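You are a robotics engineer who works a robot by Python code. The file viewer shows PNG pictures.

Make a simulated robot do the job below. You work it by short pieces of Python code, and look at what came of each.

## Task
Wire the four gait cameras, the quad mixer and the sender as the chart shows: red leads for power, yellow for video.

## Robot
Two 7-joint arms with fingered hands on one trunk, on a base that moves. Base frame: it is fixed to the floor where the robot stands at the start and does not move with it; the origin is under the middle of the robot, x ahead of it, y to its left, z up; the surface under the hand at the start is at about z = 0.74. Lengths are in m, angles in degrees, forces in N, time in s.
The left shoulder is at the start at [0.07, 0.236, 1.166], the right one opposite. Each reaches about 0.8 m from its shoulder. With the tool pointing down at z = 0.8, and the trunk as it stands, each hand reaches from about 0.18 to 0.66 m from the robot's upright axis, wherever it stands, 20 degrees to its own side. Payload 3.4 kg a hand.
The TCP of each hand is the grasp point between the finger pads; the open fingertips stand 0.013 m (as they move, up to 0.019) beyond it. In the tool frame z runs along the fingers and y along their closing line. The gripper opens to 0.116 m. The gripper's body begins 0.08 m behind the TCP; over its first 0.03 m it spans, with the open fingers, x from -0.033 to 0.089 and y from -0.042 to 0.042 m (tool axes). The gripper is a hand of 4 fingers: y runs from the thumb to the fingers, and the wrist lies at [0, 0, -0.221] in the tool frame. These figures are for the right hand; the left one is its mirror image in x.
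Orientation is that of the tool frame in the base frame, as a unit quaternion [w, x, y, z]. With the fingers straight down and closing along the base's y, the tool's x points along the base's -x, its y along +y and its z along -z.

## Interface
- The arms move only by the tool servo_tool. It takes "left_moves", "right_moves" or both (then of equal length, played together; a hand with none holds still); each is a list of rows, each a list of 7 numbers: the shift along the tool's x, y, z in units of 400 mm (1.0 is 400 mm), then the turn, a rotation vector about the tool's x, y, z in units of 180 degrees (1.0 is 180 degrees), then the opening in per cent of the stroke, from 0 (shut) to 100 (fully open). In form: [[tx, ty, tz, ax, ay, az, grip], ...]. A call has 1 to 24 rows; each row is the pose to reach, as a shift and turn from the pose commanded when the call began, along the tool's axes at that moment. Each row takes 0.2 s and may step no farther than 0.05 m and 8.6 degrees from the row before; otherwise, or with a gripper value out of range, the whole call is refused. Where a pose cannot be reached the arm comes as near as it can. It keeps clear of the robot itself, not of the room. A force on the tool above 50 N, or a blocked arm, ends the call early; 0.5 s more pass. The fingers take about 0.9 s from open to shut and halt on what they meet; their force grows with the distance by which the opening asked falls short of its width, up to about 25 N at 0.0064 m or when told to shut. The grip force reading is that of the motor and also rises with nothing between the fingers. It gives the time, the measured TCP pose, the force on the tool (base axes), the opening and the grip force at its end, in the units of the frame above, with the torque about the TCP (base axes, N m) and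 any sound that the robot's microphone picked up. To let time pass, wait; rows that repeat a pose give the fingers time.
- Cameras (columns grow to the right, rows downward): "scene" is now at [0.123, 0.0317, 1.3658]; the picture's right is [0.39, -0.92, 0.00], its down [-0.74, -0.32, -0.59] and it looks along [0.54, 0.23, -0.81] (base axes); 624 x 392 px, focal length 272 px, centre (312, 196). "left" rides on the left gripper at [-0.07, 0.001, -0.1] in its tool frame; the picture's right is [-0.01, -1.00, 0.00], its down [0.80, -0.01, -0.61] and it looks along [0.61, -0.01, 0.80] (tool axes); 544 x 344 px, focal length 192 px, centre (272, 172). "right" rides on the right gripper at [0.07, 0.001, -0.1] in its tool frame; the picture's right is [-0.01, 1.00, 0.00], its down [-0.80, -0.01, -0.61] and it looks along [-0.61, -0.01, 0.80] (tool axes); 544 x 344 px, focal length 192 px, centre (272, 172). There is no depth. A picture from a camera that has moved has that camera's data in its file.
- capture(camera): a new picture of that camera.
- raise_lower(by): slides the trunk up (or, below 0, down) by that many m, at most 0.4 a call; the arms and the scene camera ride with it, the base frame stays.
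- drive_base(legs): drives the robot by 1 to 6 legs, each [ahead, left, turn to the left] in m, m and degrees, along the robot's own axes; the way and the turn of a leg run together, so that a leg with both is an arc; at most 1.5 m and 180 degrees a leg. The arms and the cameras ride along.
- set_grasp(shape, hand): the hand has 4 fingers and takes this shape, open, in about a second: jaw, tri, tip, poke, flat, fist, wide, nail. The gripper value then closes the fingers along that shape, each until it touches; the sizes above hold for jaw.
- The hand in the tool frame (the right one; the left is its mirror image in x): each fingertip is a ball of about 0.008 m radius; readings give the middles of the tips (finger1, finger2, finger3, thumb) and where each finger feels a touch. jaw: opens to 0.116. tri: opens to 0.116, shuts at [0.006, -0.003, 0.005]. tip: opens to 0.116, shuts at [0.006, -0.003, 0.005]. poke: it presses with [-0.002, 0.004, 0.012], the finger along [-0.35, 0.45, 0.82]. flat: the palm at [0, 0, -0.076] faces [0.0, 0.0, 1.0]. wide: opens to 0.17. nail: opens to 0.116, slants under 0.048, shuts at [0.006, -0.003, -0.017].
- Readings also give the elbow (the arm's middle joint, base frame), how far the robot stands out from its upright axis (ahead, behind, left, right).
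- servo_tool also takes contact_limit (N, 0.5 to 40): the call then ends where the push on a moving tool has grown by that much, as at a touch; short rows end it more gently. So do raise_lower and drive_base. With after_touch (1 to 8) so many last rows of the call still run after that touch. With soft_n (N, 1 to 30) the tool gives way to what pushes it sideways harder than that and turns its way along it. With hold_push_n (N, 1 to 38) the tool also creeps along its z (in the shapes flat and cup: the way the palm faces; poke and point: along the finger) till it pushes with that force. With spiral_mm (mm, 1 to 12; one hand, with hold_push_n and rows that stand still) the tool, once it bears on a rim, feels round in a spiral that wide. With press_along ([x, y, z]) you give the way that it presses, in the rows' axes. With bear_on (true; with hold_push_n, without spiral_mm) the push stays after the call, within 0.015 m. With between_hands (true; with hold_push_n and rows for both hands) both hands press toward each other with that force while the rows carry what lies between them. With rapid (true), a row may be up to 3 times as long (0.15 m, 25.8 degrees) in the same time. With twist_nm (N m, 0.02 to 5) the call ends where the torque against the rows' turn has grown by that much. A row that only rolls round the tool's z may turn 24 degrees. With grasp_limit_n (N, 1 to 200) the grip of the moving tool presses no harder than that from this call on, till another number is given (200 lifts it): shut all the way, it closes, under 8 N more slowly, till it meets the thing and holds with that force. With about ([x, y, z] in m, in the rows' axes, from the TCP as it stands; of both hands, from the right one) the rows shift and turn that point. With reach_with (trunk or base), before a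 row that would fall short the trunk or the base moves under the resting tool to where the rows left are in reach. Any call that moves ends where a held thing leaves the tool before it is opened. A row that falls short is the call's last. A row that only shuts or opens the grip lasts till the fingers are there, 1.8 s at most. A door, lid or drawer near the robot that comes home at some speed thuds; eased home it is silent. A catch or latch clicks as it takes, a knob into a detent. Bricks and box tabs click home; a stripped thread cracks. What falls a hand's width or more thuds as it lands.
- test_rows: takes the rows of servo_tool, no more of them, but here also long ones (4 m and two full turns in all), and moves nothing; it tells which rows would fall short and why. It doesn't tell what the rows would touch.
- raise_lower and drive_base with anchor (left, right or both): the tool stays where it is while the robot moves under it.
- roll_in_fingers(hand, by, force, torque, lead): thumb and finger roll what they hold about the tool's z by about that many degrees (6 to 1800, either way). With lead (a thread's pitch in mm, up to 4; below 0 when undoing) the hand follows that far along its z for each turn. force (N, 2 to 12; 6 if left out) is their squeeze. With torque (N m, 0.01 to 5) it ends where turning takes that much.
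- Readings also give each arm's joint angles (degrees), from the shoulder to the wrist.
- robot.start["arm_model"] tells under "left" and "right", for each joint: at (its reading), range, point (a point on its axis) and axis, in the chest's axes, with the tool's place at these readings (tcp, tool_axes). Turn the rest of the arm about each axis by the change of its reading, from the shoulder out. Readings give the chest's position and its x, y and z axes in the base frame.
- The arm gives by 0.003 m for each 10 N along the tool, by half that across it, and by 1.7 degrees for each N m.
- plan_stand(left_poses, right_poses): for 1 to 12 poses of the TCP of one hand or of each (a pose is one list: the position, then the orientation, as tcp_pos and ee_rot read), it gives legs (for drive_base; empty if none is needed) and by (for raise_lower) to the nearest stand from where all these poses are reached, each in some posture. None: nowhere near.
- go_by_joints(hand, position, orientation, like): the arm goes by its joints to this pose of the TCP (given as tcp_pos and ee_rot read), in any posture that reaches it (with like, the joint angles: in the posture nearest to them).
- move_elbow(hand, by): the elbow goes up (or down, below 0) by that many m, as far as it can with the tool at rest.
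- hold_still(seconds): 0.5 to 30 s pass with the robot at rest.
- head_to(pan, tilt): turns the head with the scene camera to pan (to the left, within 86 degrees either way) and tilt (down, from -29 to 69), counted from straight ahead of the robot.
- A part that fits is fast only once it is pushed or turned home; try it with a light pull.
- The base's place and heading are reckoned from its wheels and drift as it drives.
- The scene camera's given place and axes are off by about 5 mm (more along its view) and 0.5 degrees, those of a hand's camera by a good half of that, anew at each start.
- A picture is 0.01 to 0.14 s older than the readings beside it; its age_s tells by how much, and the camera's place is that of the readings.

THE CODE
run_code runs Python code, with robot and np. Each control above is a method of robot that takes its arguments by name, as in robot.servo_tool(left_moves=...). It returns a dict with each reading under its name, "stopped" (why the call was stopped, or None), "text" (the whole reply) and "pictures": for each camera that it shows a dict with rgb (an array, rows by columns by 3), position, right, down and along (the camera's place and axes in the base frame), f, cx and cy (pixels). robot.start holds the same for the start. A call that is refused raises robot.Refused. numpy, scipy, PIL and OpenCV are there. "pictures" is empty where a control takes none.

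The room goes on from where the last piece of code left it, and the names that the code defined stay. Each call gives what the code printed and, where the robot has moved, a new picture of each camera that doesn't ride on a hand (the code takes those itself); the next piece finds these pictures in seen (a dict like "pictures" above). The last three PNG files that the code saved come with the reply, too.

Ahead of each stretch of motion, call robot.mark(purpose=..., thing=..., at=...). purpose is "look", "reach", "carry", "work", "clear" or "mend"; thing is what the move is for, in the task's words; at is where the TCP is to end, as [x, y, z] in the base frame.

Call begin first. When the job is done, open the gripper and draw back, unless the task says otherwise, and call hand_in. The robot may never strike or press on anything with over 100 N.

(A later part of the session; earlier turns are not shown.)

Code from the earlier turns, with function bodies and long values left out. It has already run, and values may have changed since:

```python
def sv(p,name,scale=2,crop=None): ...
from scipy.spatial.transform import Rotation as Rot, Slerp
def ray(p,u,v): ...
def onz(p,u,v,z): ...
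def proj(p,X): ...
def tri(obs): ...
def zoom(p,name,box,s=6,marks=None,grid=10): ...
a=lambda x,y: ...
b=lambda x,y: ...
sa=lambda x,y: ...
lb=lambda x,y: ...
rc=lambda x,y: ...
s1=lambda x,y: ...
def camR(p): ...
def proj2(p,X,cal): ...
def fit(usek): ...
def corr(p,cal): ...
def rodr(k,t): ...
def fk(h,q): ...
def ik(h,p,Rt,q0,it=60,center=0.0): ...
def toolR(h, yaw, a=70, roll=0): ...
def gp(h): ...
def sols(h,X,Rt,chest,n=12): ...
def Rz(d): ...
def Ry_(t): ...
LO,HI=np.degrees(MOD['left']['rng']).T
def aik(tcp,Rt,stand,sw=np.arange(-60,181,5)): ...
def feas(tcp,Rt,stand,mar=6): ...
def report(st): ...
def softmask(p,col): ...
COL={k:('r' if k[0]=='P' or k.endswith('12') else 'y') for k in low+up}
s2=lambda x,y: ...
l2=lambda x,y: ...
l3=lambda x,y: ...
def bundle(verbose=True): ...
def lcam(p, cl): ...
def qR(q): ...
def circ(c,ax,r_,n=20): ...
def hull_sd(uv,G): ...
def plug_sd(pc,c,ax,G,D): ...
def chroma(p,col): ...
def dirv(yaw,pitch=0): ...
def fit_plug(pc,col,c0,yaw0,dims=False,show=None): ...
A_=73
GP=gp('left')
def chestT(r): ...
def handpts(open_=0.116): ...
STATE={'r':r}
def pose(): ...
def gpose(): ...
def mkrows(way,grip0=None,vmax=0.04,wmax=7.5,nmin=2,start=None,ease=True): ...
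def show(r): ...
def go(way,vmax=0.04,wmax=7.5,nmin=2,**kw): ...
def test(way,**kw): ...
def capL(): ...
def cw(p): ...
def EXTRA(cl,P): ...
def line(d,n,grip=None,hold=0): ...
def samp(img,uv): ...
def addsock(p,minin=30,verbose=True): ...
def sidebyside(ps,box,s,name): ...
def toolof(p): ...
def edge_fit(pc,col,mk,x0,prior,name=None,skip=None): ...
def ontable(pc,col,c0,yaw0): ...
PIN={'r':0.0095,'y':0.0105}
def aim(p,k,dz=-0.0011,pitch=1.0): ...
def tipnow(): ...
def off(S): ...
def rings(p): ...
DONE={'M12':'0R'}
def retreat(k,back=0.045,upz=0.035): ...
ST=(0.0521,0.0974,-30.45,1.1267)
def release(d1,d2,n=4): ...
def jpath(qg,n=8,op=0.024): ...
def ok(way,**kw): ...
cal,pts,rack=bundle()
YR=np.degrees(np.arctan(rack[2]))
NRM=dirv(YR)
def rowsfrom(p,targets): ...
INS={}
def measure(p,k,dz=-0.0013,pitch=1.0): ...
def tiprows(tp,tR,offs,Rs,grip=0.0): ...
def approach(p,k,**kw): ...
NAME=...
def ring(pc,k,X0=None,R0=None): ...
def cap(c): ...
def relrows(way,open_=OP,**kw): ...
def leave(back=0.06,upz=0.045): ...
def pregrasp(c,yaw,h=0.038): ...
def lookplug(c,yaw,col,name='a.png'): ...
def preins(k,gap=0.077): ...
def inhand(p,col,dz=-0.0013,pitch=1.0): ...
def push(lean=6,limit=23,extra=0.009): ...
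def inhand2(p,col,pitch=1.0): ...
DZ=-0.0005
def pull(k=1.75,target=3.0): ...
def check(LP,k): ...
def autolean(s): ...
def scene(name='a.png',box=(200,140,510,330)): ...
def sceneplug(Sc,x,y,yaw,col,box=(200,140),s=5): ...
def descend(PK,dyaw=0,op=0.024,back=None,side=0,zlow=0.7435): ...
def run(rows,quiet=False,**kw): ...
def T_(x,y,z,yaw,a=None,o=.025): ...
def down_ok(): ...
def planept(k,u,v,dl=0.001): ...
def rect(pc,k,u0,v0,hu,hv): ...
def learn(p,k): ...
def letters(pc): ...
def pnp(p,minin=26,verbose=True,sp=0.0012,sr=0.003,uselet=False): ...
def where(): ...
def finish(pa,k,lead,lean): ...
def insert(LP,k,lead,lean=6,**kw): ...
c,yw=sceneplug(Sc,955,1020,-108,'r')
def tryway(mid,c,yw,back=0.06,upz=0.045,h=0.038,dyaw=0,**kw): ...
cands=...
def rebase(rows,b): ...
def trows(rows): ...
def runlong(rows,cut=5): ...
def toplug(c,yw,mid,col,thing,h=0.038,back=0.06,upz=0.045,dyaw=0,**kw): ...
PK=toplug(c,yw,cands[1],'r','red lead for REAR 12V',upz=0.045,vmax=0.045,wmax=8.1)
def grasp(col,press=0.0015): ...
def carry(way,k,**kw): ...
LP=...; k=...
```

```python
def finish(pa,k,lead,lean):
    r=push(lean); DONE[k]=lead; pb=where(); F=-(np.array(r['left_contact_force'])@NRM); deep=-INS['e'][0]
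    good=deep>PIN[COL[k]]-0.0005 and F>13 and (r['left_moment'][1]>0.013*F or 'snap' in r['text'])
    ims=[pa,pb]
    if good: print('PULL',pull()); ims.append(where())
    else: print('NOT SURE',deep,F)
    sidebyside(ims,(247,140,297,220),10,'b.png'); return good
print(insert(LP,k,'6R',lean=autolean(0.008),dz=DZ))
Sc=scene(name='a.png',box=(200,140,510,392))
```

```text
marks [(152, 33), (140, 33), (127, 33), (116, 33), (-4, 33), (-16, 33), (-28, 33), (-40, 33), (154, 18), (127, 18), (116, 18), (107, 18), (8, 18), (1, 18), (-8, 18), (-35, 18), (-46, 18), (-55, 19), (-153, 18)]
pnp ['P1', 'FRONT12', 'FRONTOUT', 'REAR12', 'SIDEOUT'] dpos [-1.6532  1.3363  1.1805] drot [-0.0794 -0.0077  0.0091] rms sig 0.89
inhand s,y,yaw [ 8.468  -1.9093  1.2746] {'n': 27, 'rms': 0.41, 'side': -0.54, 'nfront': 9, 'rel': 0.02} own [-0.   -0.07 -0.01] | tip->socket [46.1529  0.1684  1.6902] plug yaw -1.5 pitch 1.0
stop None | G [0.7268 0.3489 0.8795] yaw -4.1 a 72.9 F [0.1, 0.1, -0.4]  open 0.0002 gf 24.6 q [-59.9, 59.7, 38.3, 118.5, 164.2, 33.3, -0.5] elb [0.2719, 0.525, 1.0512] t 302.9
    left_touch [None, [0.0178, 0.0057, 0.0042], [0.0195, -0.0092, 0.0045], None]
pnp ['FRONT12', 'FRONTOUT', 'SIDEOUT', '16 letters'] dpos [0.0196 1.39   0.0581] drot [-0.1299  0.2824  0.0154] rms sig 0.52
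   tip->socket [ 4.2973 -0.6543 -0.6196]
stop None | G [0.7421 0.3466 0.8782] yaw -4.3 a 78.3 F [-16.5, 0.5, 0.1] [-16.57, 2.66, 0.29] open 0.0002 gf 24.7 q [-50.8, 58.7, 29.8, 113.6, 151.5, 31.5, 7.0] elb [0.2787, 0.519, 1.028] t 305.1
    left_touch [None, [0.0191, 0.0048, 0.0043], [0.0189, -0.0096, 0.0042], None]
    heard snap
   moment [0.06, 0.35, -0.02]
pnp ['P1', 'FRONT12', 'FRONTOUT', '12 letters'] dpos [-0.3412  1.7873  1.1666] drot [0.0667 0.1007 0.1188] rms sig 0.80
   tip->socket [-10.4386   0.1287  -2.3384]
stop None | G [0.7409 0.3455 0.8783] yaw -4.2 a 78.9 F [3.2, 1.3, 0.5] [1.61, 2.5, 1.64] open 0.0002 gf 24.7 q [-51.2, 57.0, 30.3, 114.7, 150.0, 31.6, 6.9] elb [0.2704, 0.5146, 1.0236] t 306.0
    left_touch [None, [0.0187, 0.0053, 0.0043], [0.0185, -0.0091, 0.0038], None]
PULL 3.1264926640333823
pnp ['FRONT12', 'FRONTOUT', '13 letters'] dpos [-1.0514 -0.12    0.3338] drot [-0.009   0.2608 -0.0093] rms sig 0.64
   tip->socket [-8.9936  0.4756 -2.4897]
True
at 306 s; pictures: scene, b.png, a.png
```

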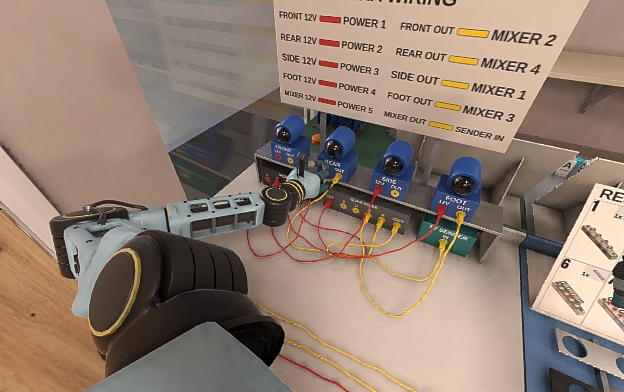

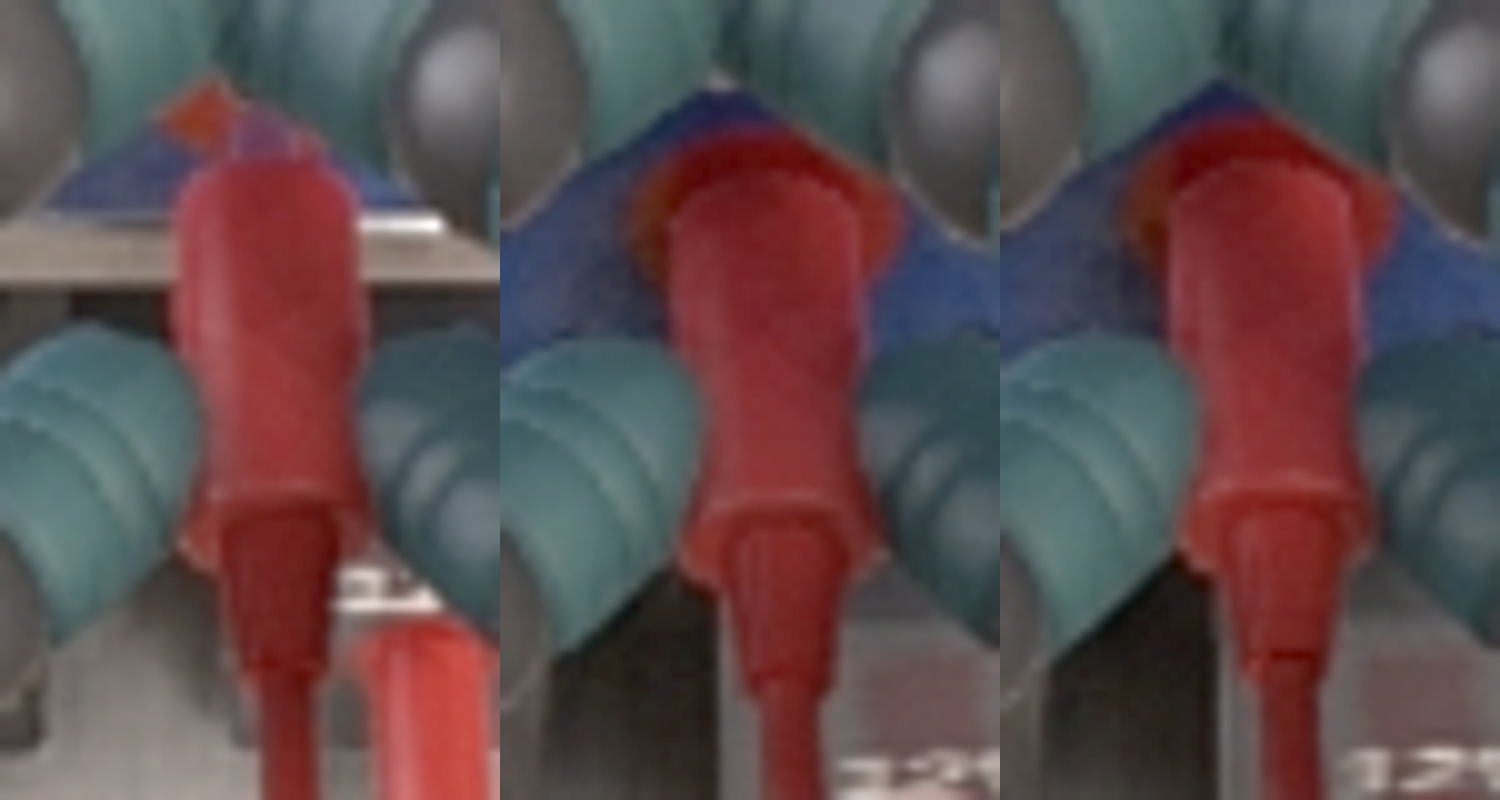

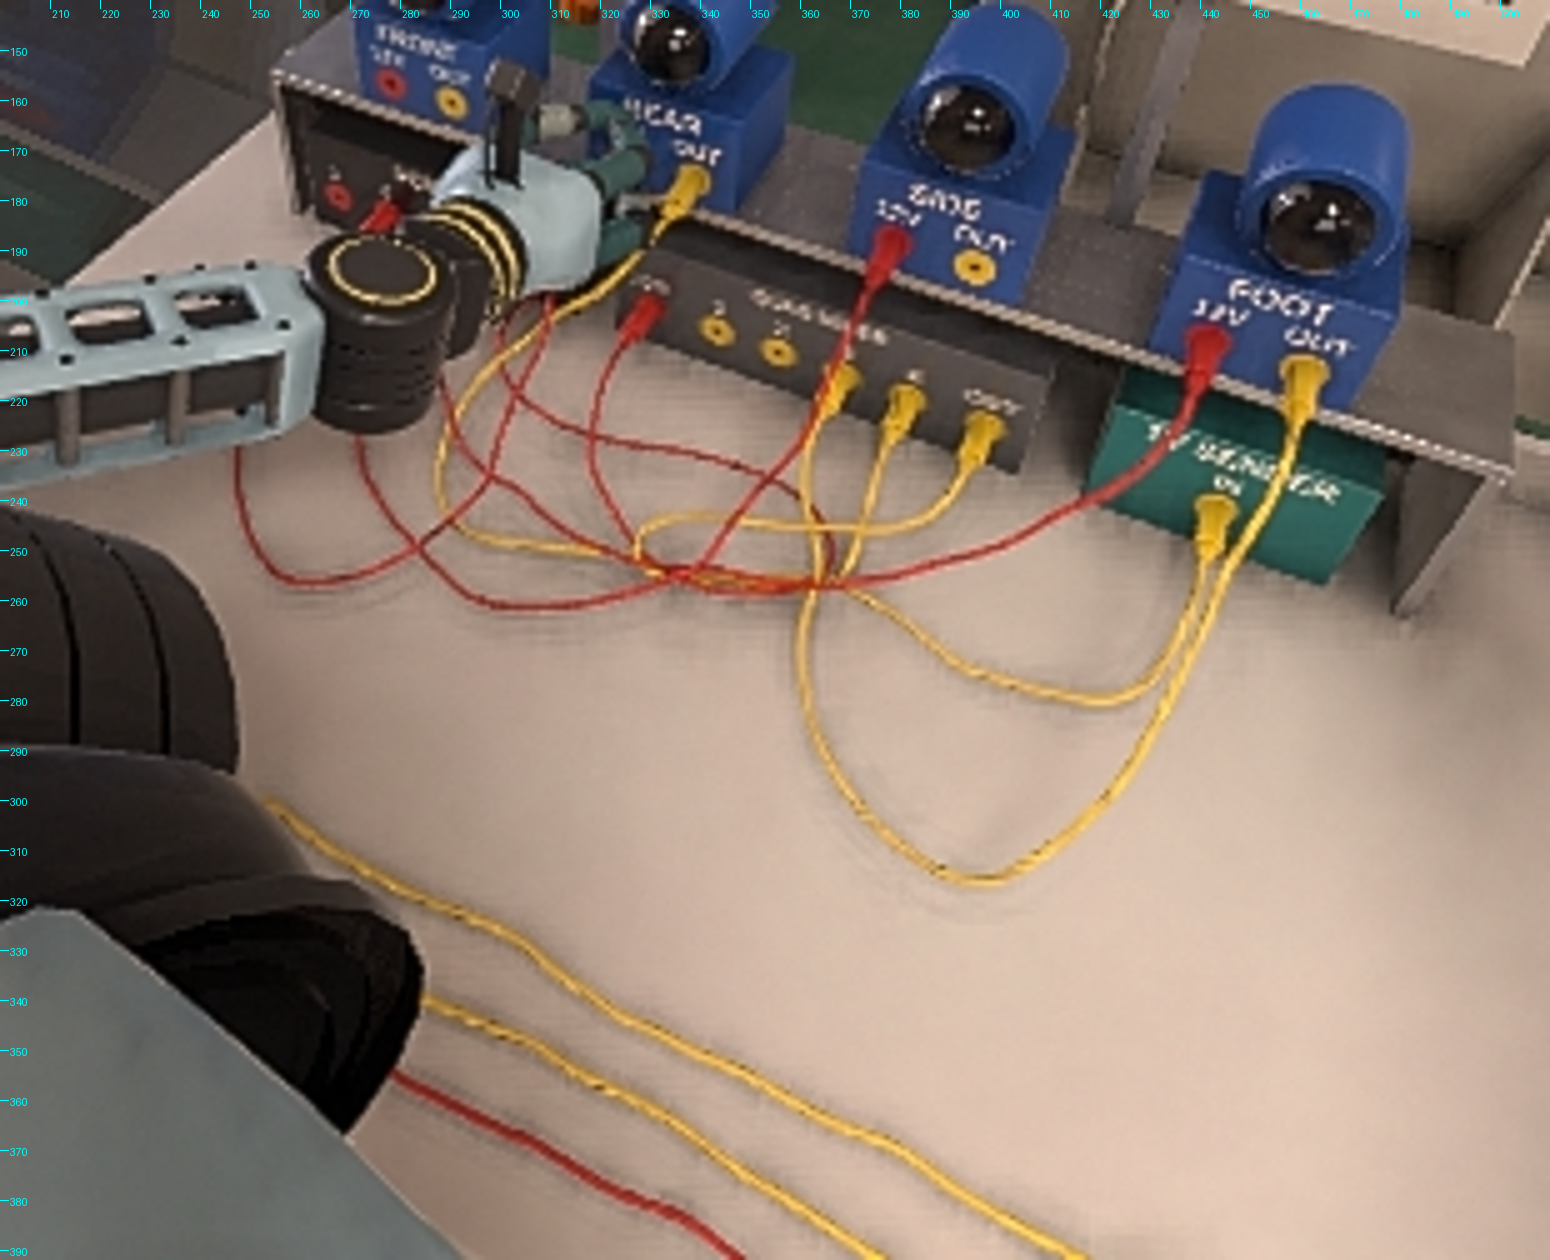

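```python
print([ (j['range']) for j in robot.start['arm_model']['left']['joints']] if 'joints' in robot.start['arm_model']['left'] else robot.start['arm_model']['left'].keys())
print(ST)
c,yw=pts['8L'].copy(),87
for m in ([T_(.61,.43,.895,35),T_(.46,.52,.83,72)],[T_(.60,.45,.885,35),T_(.44,.53,.81,72)]):
    for dy in (0,-10): tryway(m,c,yw,upz=0.03,dyaw=dy)
```

```text
dict_keys(['at', 'range', 'point', 'axis', 'slides', 'tcp', 'tool_axes'])
(0.0521, 0.0974, -30.45, 1.1267)
18 every row is in reach
18 every row is in reach
17 every row is in reach
17 every row is in reach
at 306 s; pictures: scene
```

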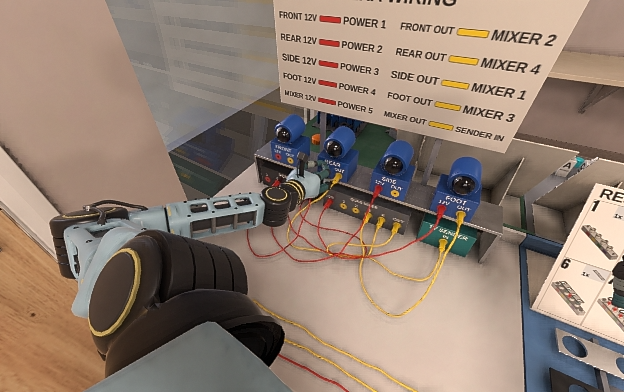

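```python
print(LO,HI)
def margin(G,yaw,a=None):
    R=toolR('left',yaw,A_ if a is None else a); o=aik(np.array(G)-R@GP,R,ST)
    if o is None: return None
    q,el=o; m=np.minimum(q-LO,HI-q).min(2); i,j=np.unravel_index(m.argmax(),m.shape)
    return round(m[i,j]),np.round(q[i,j]).tolist(),np.round(el[i],2).tolist()
for n,yaw in [('8L',87),('7L',87),('7R',-93),('8R',-93),('9L',89),('9R',-91)]:
    for h in (0,0.038): print(n,h,margin(pregrasp(pts[n],yaw,h),yaw))
print(margin([0.38,0.1,0.7464],-125), margin([0.38,0.1,0.7464],-110))
```

```text
[ -66.  -23. -147.    2. -164. -115. -172.] [170. 147. 147. 144. 164. 115. 172.]
8L 0 (18, [-48.0, -1.0, 20.0, 123.0, 123.0, 96.0, 15.0], [0.07, 0.36, 0.92])
8L 0.038 (13, [-46.0, -10.0, 25.0, 131.0, 118.0, 91.0, 5.0], [0.06, 0.33, 0.92])
7L 0 (24, [-42.0, 2.0, 27.0, 118.0, 127.0, 91.0, 11.0], [0.1, 0.37, 0.91])
7L 0.038 (18, [-42.0, -2.0, 31.0, 126.0, 126.0, 91.0, 3.0], [0.09, 0.35, 0.91])
7R 0 (27, [-31.0, 5.0, -4.0, 117.0, 75.0, -57.0, 7.0], [0.14, 0.34, 0.88])
7R 0.038 (19, [-32.0, -4.0, 0.0, 125.0, 67.0, -67.0, 11.0], [0.12, 0.31, 0.88])
8R 0 (27, [-31.0, 4.0, -12.0, 117.0, 68.0, -50.0, 9.0], [0.14, 0.34, 0.88])
8R 0.038 (19, [-33.0, -0.0, -11.0, 125.0, 62.0, -57.0, 15.0], [0.12, 0.32, 0.88])
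9L 0 (20, [-13.0, 94.0, -74.0, 119.0, 30.0, -95.0, -80.0], [0.37, 0.5, 1.12])
9L 0.038 (18, [18.0, 103.0, -103.0, 126.0, 27.0, -97.0, -84.0], [0.35, 0.51, 1.15])
9R 0 (18, [-48.0, 33.0, -10.0, 126.0, 100.0, -31.0, -7.0], [0.17, 0.47, 0.95])
9R 0.038 (10, [-51.0, -9.0, 7.0, 134.0, 74.0, -71.0, -2.0], [0.04, 0.33, 0.94])
(41, [-23.0, 49.0, -7.0, 103.0, 119.0, -74.0, -15.0], [0.29, 0.46, 0.95]) (33, [-21.0, 76.0, -33.0, 111.0, -19.0, 42.0, 137.0], [0.36, 0.49, 1.04])
at 306 s; pictures: none, as the robot has not moved
```

```python
PK=toplug(c,yw,[T_(.60,.44,.89,35),T_(.44,.515,.825,72)],'y','yellow lead for MIXER 2',upz=0.03)
```

```text
17 every row is in reach
stop None | G [0.3673 0.5163 0.7849] yaw 86.7 a 72.8 F [-1.1, 0.8, 0.1]  open 0.0255 gf 0.1 q [-48.9, -6.1, 23.4, 131.5, 121.4, 93.5, 7.4] elb [0.0596, 0.3478, 0.9299] t 309.9
plug [0.3702 0.5255 0.745 ] 87.5 {'n': 41, 'rms': 0.16, 'side': -0.14, 'nfront': 9, 'rel': -0.23} | coarse [0.3703 0.5246 0.745 ] 87.3 G [0.3674 0.5169 0.7844]
at 310 s; pictures: scene, a.png
```

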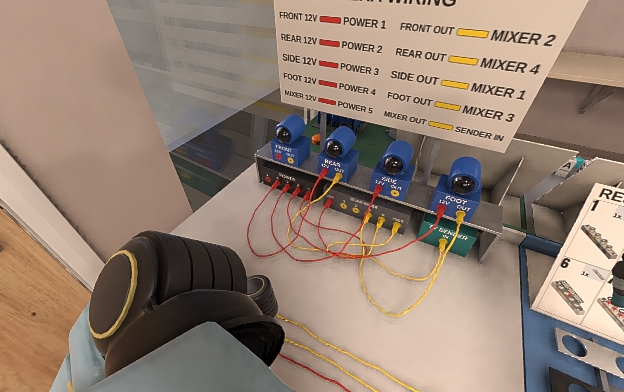

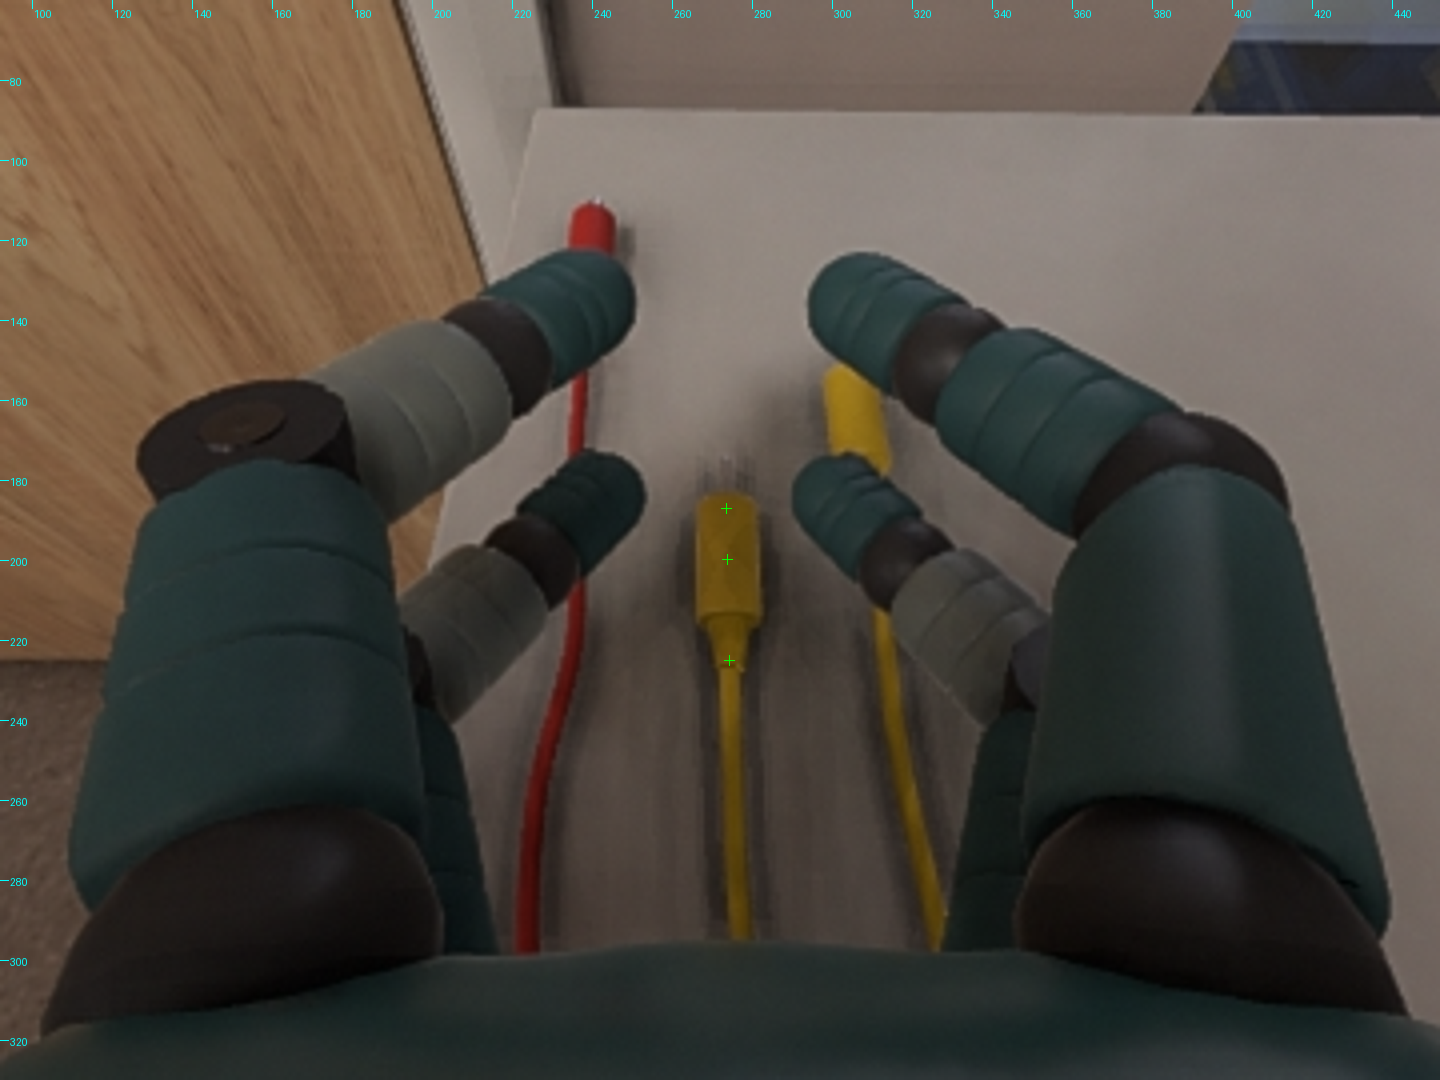

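```python
r=descend(PK,op=0.0225)
if down_ok(): print(grasp('y'))
zoom(capL(),'a.png',(92,60,452,330),3)
X,R=gpose(); k='M2'
cands=[[T_(.50,.46,.83,55,o=0),T_(.60,.29,.84,15,o=0),T_(.655,.25,.795,0,o=0)],
       [T_(.52,.47,.83,58,o=0),T_(.61,.29,.84,18,o=0),T_(.66,.25,.795,0,o=0)],
       [T_(.47,.44,.815,55,o=0),T_(.58,.29,.825,15,o=0),T_(.655,.25,.79,0,o=0)]]
for m in cands: trows(mkrows([(X+[0.004,0,0.028],R,0)]+m+[(preins(k),toolR('left',YR,A_),0)]))
```

```text
stop stopped in row 9 (left hand): the force on the tool changed by as much as was asked; the commanded pose now lies on the row's line, as far along as the tool got | G [0.3696 0.5153 0.7465] yaw 87.6 a 73.0 F [-1.3, 0.1, 3.0]  open 0.0222 gf 0.0 q [-45.2, -5.2, 22.2, 122.6, 120.1, 92.6, 12.8] elb [0.0711, 0.3416, 0.9162] t 312.9
    left_touch [None, [0.0235, 0.0202, 0.0114], [0.0264, -0.0189, 0.0074], None]
    stopped in row 9 (left hand) the force on the tool changed by as much as was asked; the commanded pose now lies on the row's line, as far along as the tool got
stop None | G [0.3693 0.5157 0.7469] yaw 87.9 a 73.1 F [-0.7, 0.3, 5.7]  open 0.0 gf 14.6 q [-45.2, -5.2, 22.2, 122.6, 120.0, 92.6, 12.9] elb [0.0711, 0.3416, 0.9162] t 314.4
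    left_touch [None, [0.0233, 0.0148, 0.0114], [0.0213, -0.0082, 0.0074], None]
   tips [[-0.0185, 0.0076, 0.007], [0.0188, 0.0151, 0.0059], [0.0192, -0.0117, 0.0056], [-0.0199, -0.0038, 0.0076]]
   inhand [ 8.1357  1.6396 -2.5522] {'n': 28, 'rms': 0.2, 'side': -0.22, 'nfront': 9, 'rel': -0.2} [ 5.49  1.54 -2.75  2.59  0.  ]
True
15 every row is in reach
16 every row is in reach
15 every row is in reach
at 316 s; pictures: scene, a.png
```

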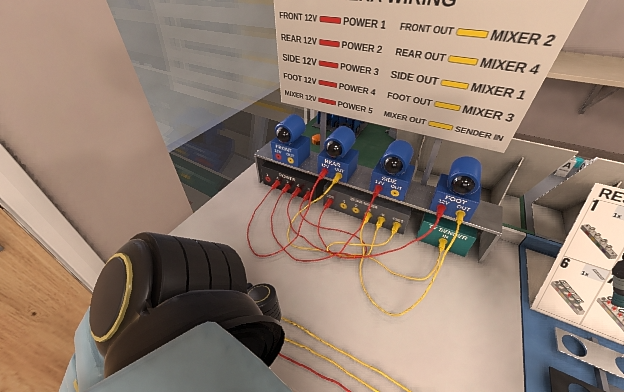

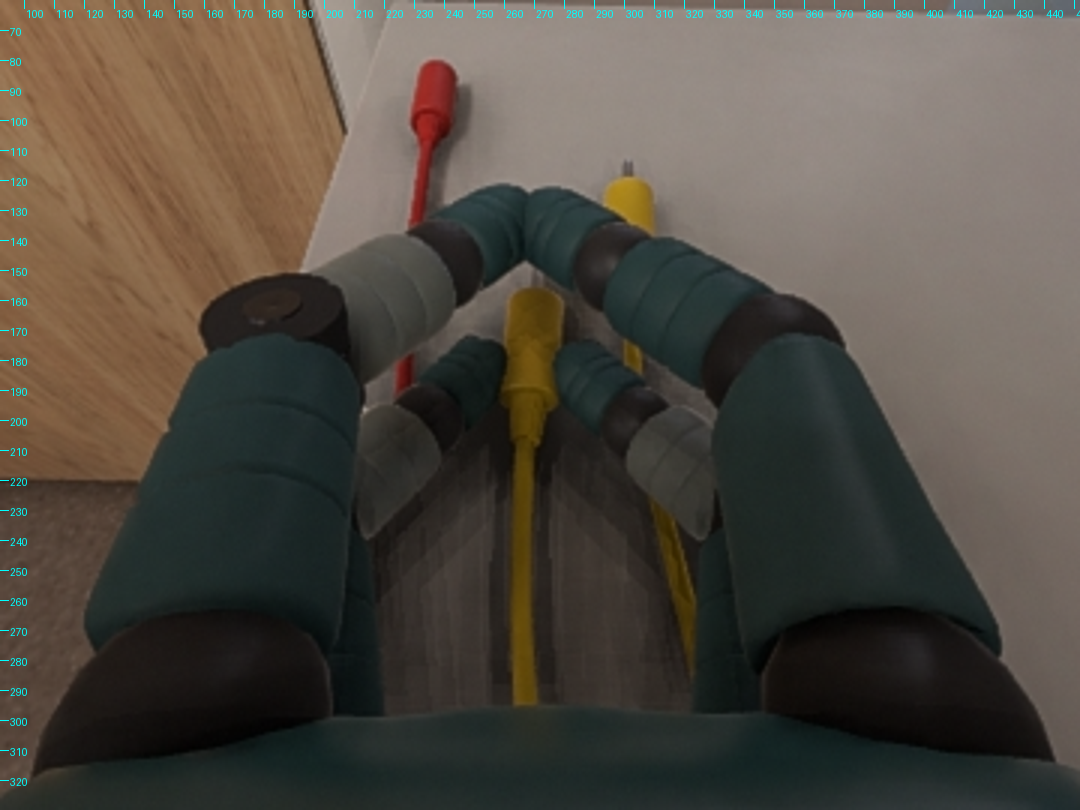

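```python
p=capL(); INS['pg']=p; INS['sg']=inhand(p,'y',DZ,0)[2][0]
LP=carry([(X+[0.004,-0.002,0.028],R,0)]+cands[0]+[(preins(k),toolR('left',YR,A_),0)],k,vmax=0.04)
if LP is not None: check(LP,k)
```

```text
15 every row is in reach
stop None | G [0.6804 0.2401 0.7687] yaw -3.3 a 73.1 F [-0.2, 0.2, -0.4]  open 0.0 gf 24.7 q [-28.5, 33.4, 2.4, 113.7, 138.6, 38.5, -10.0] elb [0.236, 0.4394, 0.9132] t 319.9
    left_touch [None, [0.0191, 0.0089, 0.005], [0.0193, -0.0058, 0.0034], None]
s at grasp 8.00 now 7.96 size fit [ 5.02  1.88 -2.77  2.99 -0.03]
pnp ['M1', 'M2'] dpos [-0.8238 -0.1824 -0.0117] drot [-0.0026  0.0317 -0.0044] rms sig 0.16
inhand s,y,yaw [ 7.959   1.9546 -2.3658] {'n': 28, 'rms': 0.29, 'side': -0.16, 'nfront': 9, 'rel': -0.4} own [0.   0.03 0.  ] | tip->socket [45.3438  1.1841  2.1308] plug yaw -5.5 pitch 1.1
at 320 s; pictures: scene, a.png, b.png
```

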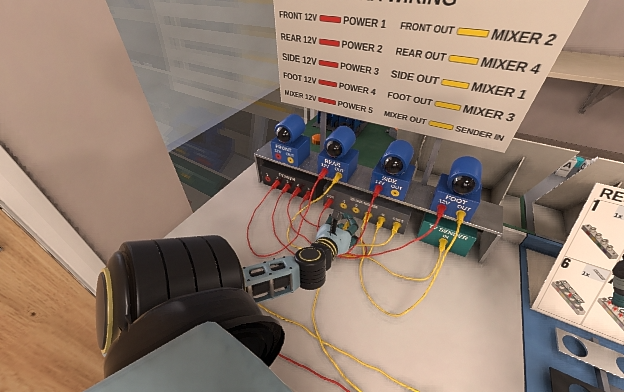

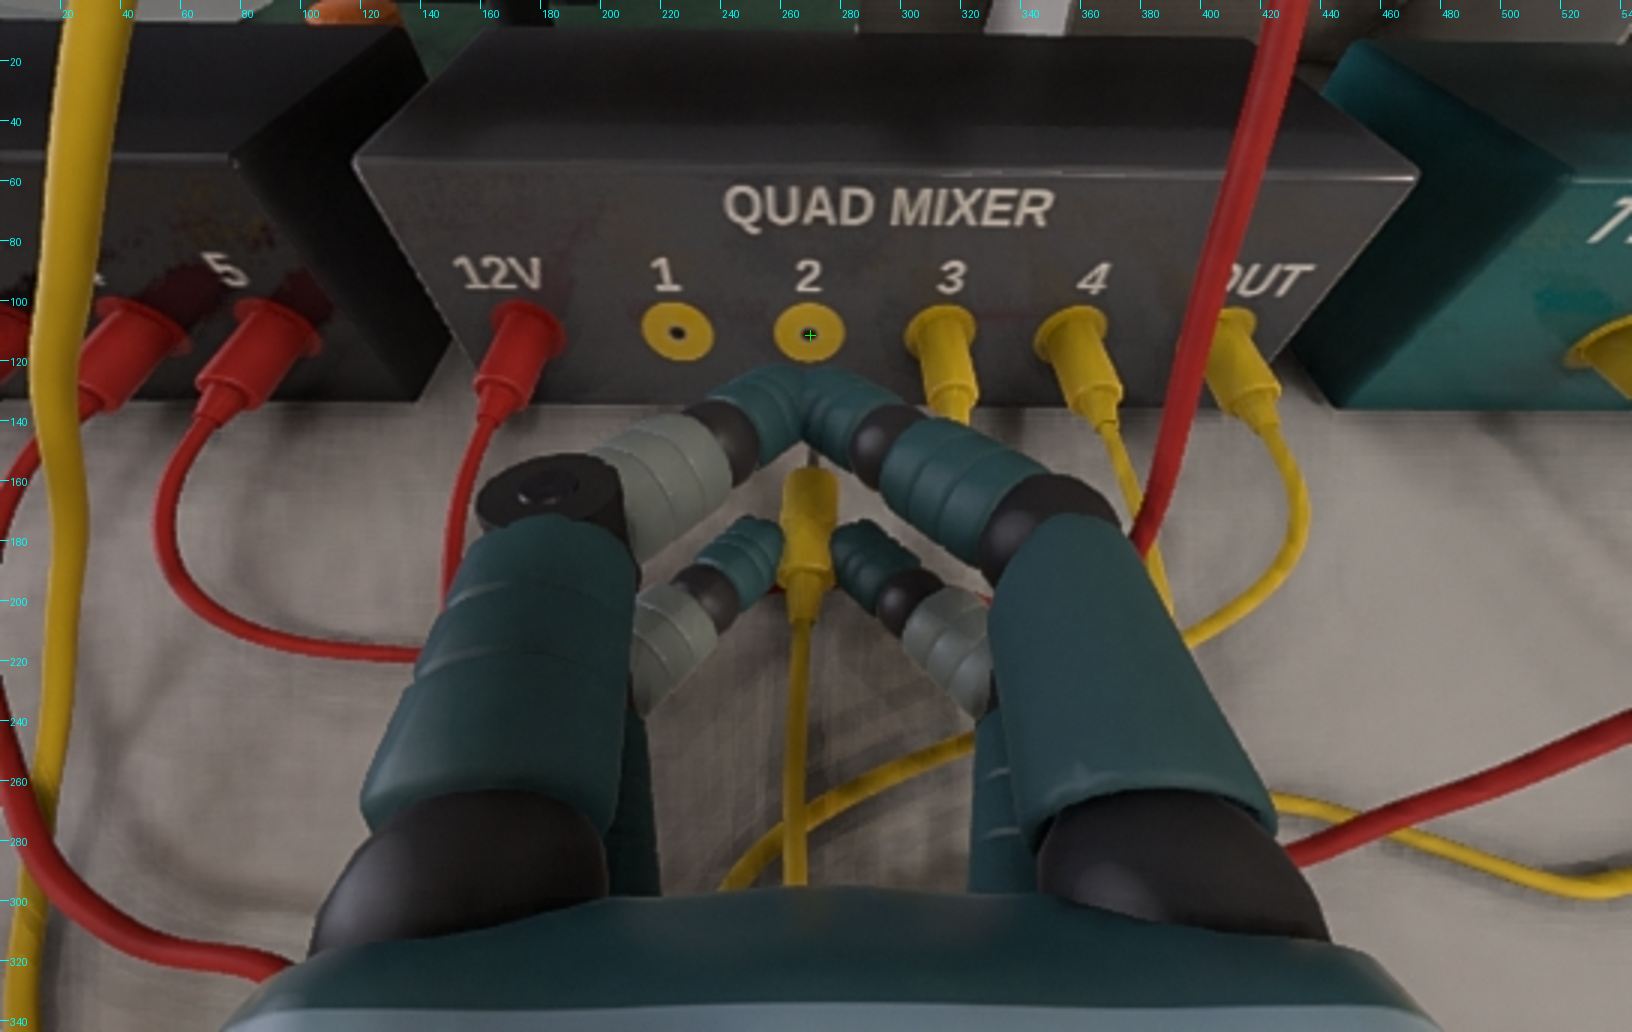

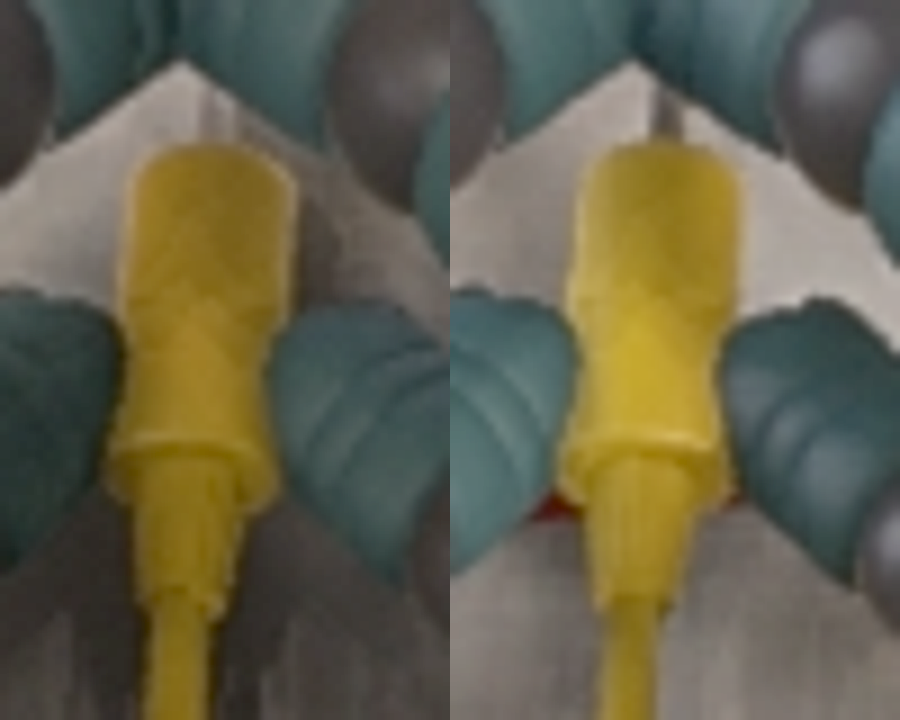

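```python
print(insert(LP,k,'8L',lean=autolean(0.008),dz=DZ))
Sc=scene(name='a.png',box=(200,140,510,392))
```

```text
marks [(17, 34), (87, 18), (40, 18), (0, 18), (-40, 18), (-81, 18), (-120, 19), (95, 18), (78, 18)]
pnp ['M1', 'M2'] dpos [-0.8238 -0.1824 -0.0117] drot [-0.0026  0.0317 -0.0044] rms sig 0.16
inhand s,y,yaw [ 7.959   1.9546 -2.3658] {'n': 28, 'rms': 0.29, 'side': -0.16, 'nfront': 9, 'rel': -0.4} own [0.   0.03 0.  ] | tip->socket [45.3438  1.1841  2.1308] plug yaw -5.5 pitch 1.1
stop None | G [0.7213 0.2369 0.7683] yaw -0.6 a 73.0 F [-0.6, 0.7, 0.0]  open 0.0 gf 24.9 q [-18.7, 34.6, -0.4, 106.6, 142.9, 40.3, -12.6] elb [0.2675, 0.4213, 0.9058] t 321.0
    left_touch [None, [0.0187, 0.0088, 0.0056], [0.0189, -0.0049, 0.0042], None]
pnp ['7 letters'] dpos [-0.9676 -0.8352  0.5949] drot [-0.0309  0.0032 -0.0924] rms sig 0.13
   tip->socket [3.4918 0.2671 0.864 ]
stop None | G [0.7374 0.236  0.7712] yaw -1.0 a 78.3 F [-18.9, 3.6, 0.6] [-18.31, 2.61, 1.1] open 0.0 gf 25.1 q [-15.4, 30.1, 0.3, 100.3, 130.8, 34.4, -5.7] elb [0.266, 0.4019, 0.8958] t 323.3
    left_touch [None, [0.019, 0.0093, 0.0054], [0.0188, -0.0052, 0.0038], None]
    heard snap
   moment [0.1, 0.4, 0.01]
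pnp ['4 letters'] dpos [-0.1561  0.9223 -1.0165] drot [-0.0507  0.0437  0.1247] rms sig 0.10
   tip->socket [-12.4018   0.1519  -3.6248]
stop None | G [0.7355 0.2364 0.7714] yaw -0.9 a 78.9 F [4.9, 1.0, -0.2] [3.05, 0.53, 1.6] open 0.0 gf 25.0 q [-16.6, 29.4, 0.9, 101.4, 128.6, 34.2, -4.4] elb [0.2627, 0.4025, 0.8931] t 324.2
    left_touch [None, [0.0187, 0.0096, 0.0056], [0.0189, -0.005, 0.0041], None]
PULL 4.840018995879506
pnp ['4 letters'] dpos [-0.7194 -0.289   1.3296] drot [-0.0454 -0.0201  0.0165] rms sig 0.08
   tip->socket [-10.8325   0.0304  -3.9222]
True
at 324 s; pictures: scene, b.png, a.png
```

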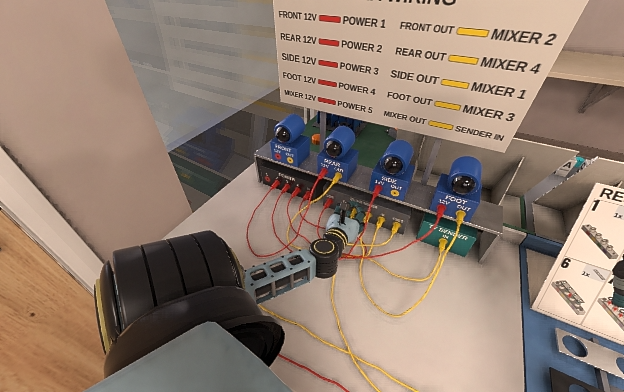

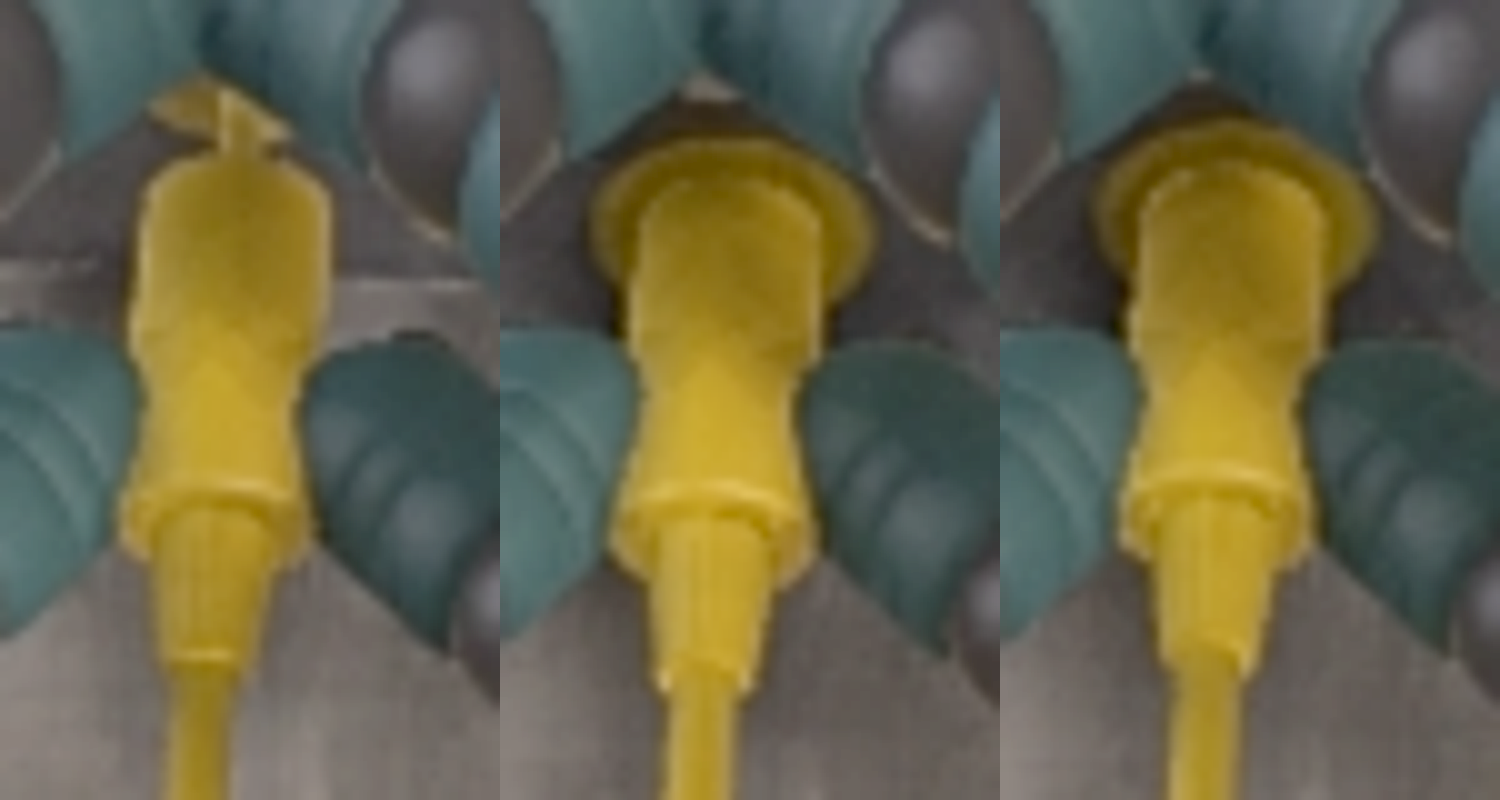

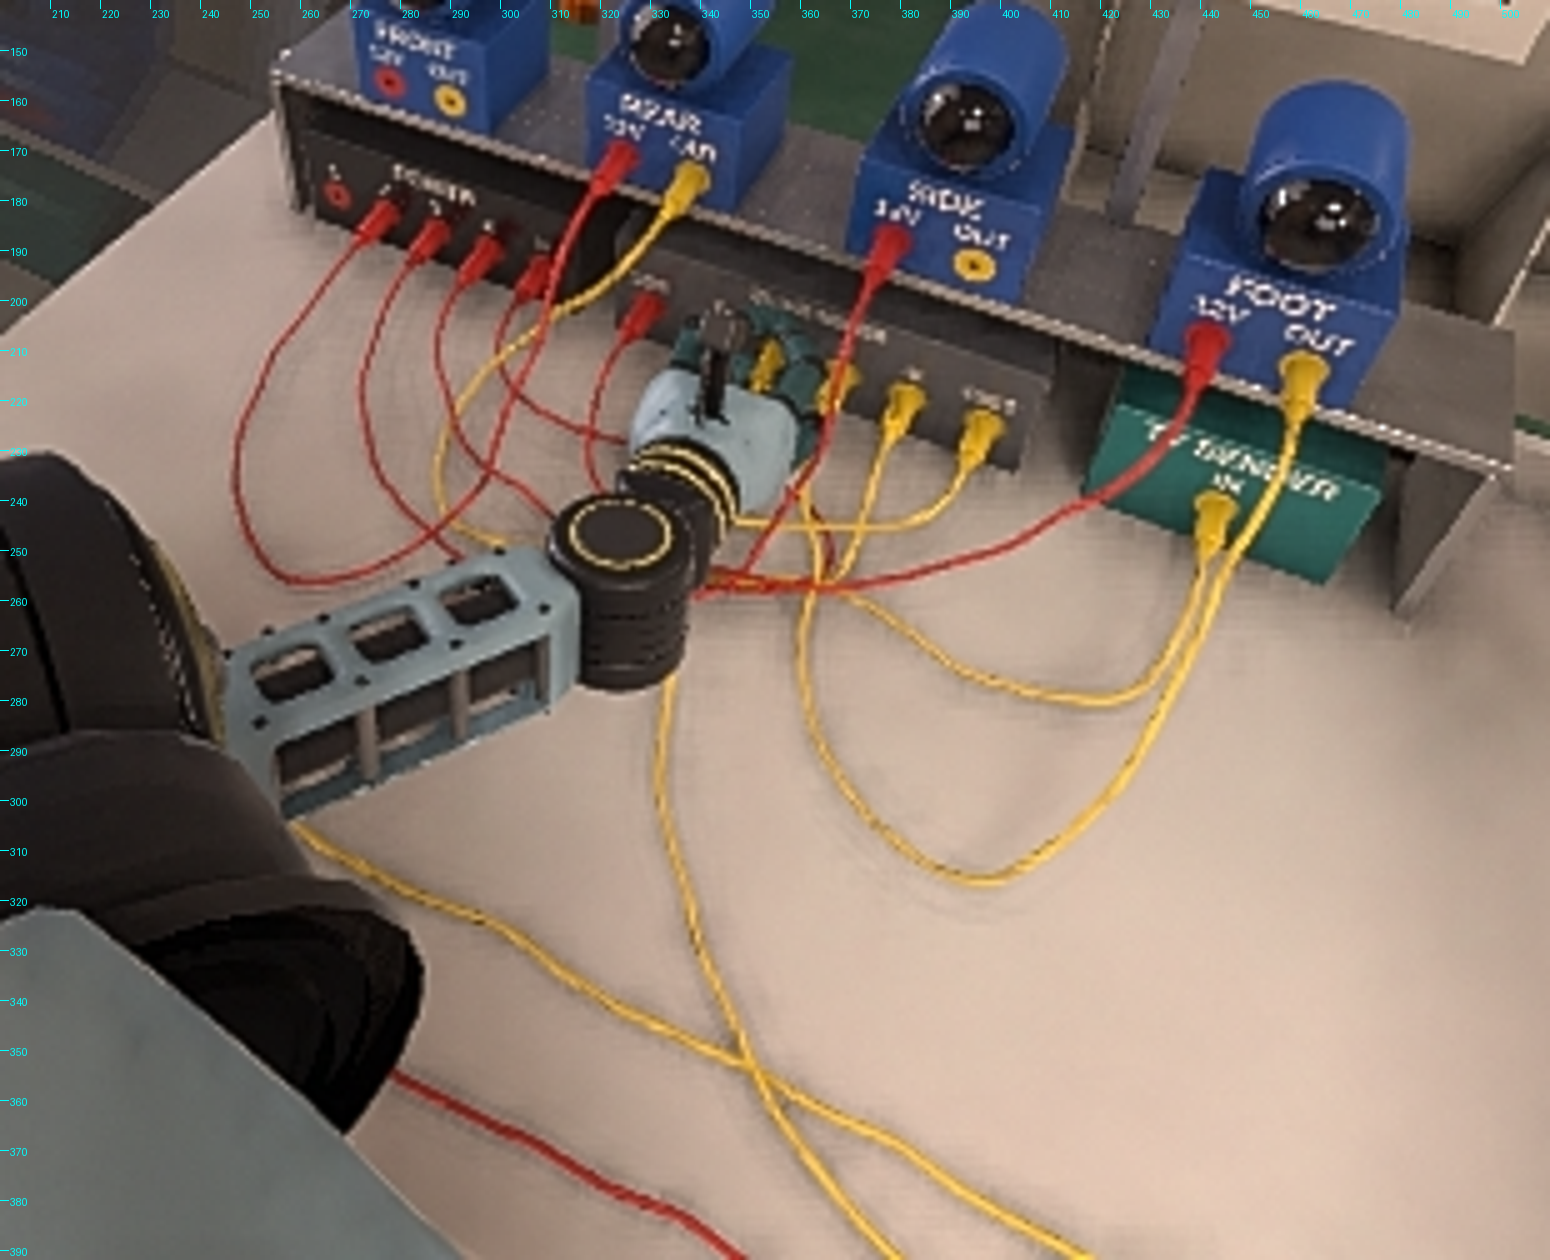

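```python
c,yw=pts['7L']+[0.001,0.001,0],87
for mid in ([T_(.59,.30,.845,20),T_(.48,.50,.83,68)],[T_(.60,.30,.845,20),T_(.50,.50,.83,65)]):
    PK=toplug(c,yw,mid,'y','yellow lead for MIXER 1',back=0.07,upz=0.035)
    if PK is not None: break
```

```text
17 every row is in reach
stop None | G [0.4016 0.5545 0.7849] yaw 86.9 a 73.0 F [-0.4, 0.5, -0.6]  open 0.0242 gf 0.1 q [-41.7, -3.3, 32.1, 125.7, 125.5, 89.0, 2.7] elb [0.0875, 0.3496, 0.9066] t 328.1
plug [0.4051 0.563  0.745 ] 85.9 {'n': 41, 'rms': 0.15, 'side': -0.12, 'nfront': 9, 'rel': -0.19} | coarse [0.4051 0.5621 0.745 ] 85.8 G [0.4021 0.5548 0.7831]
at 328 s; pictures: scene, a.png
```

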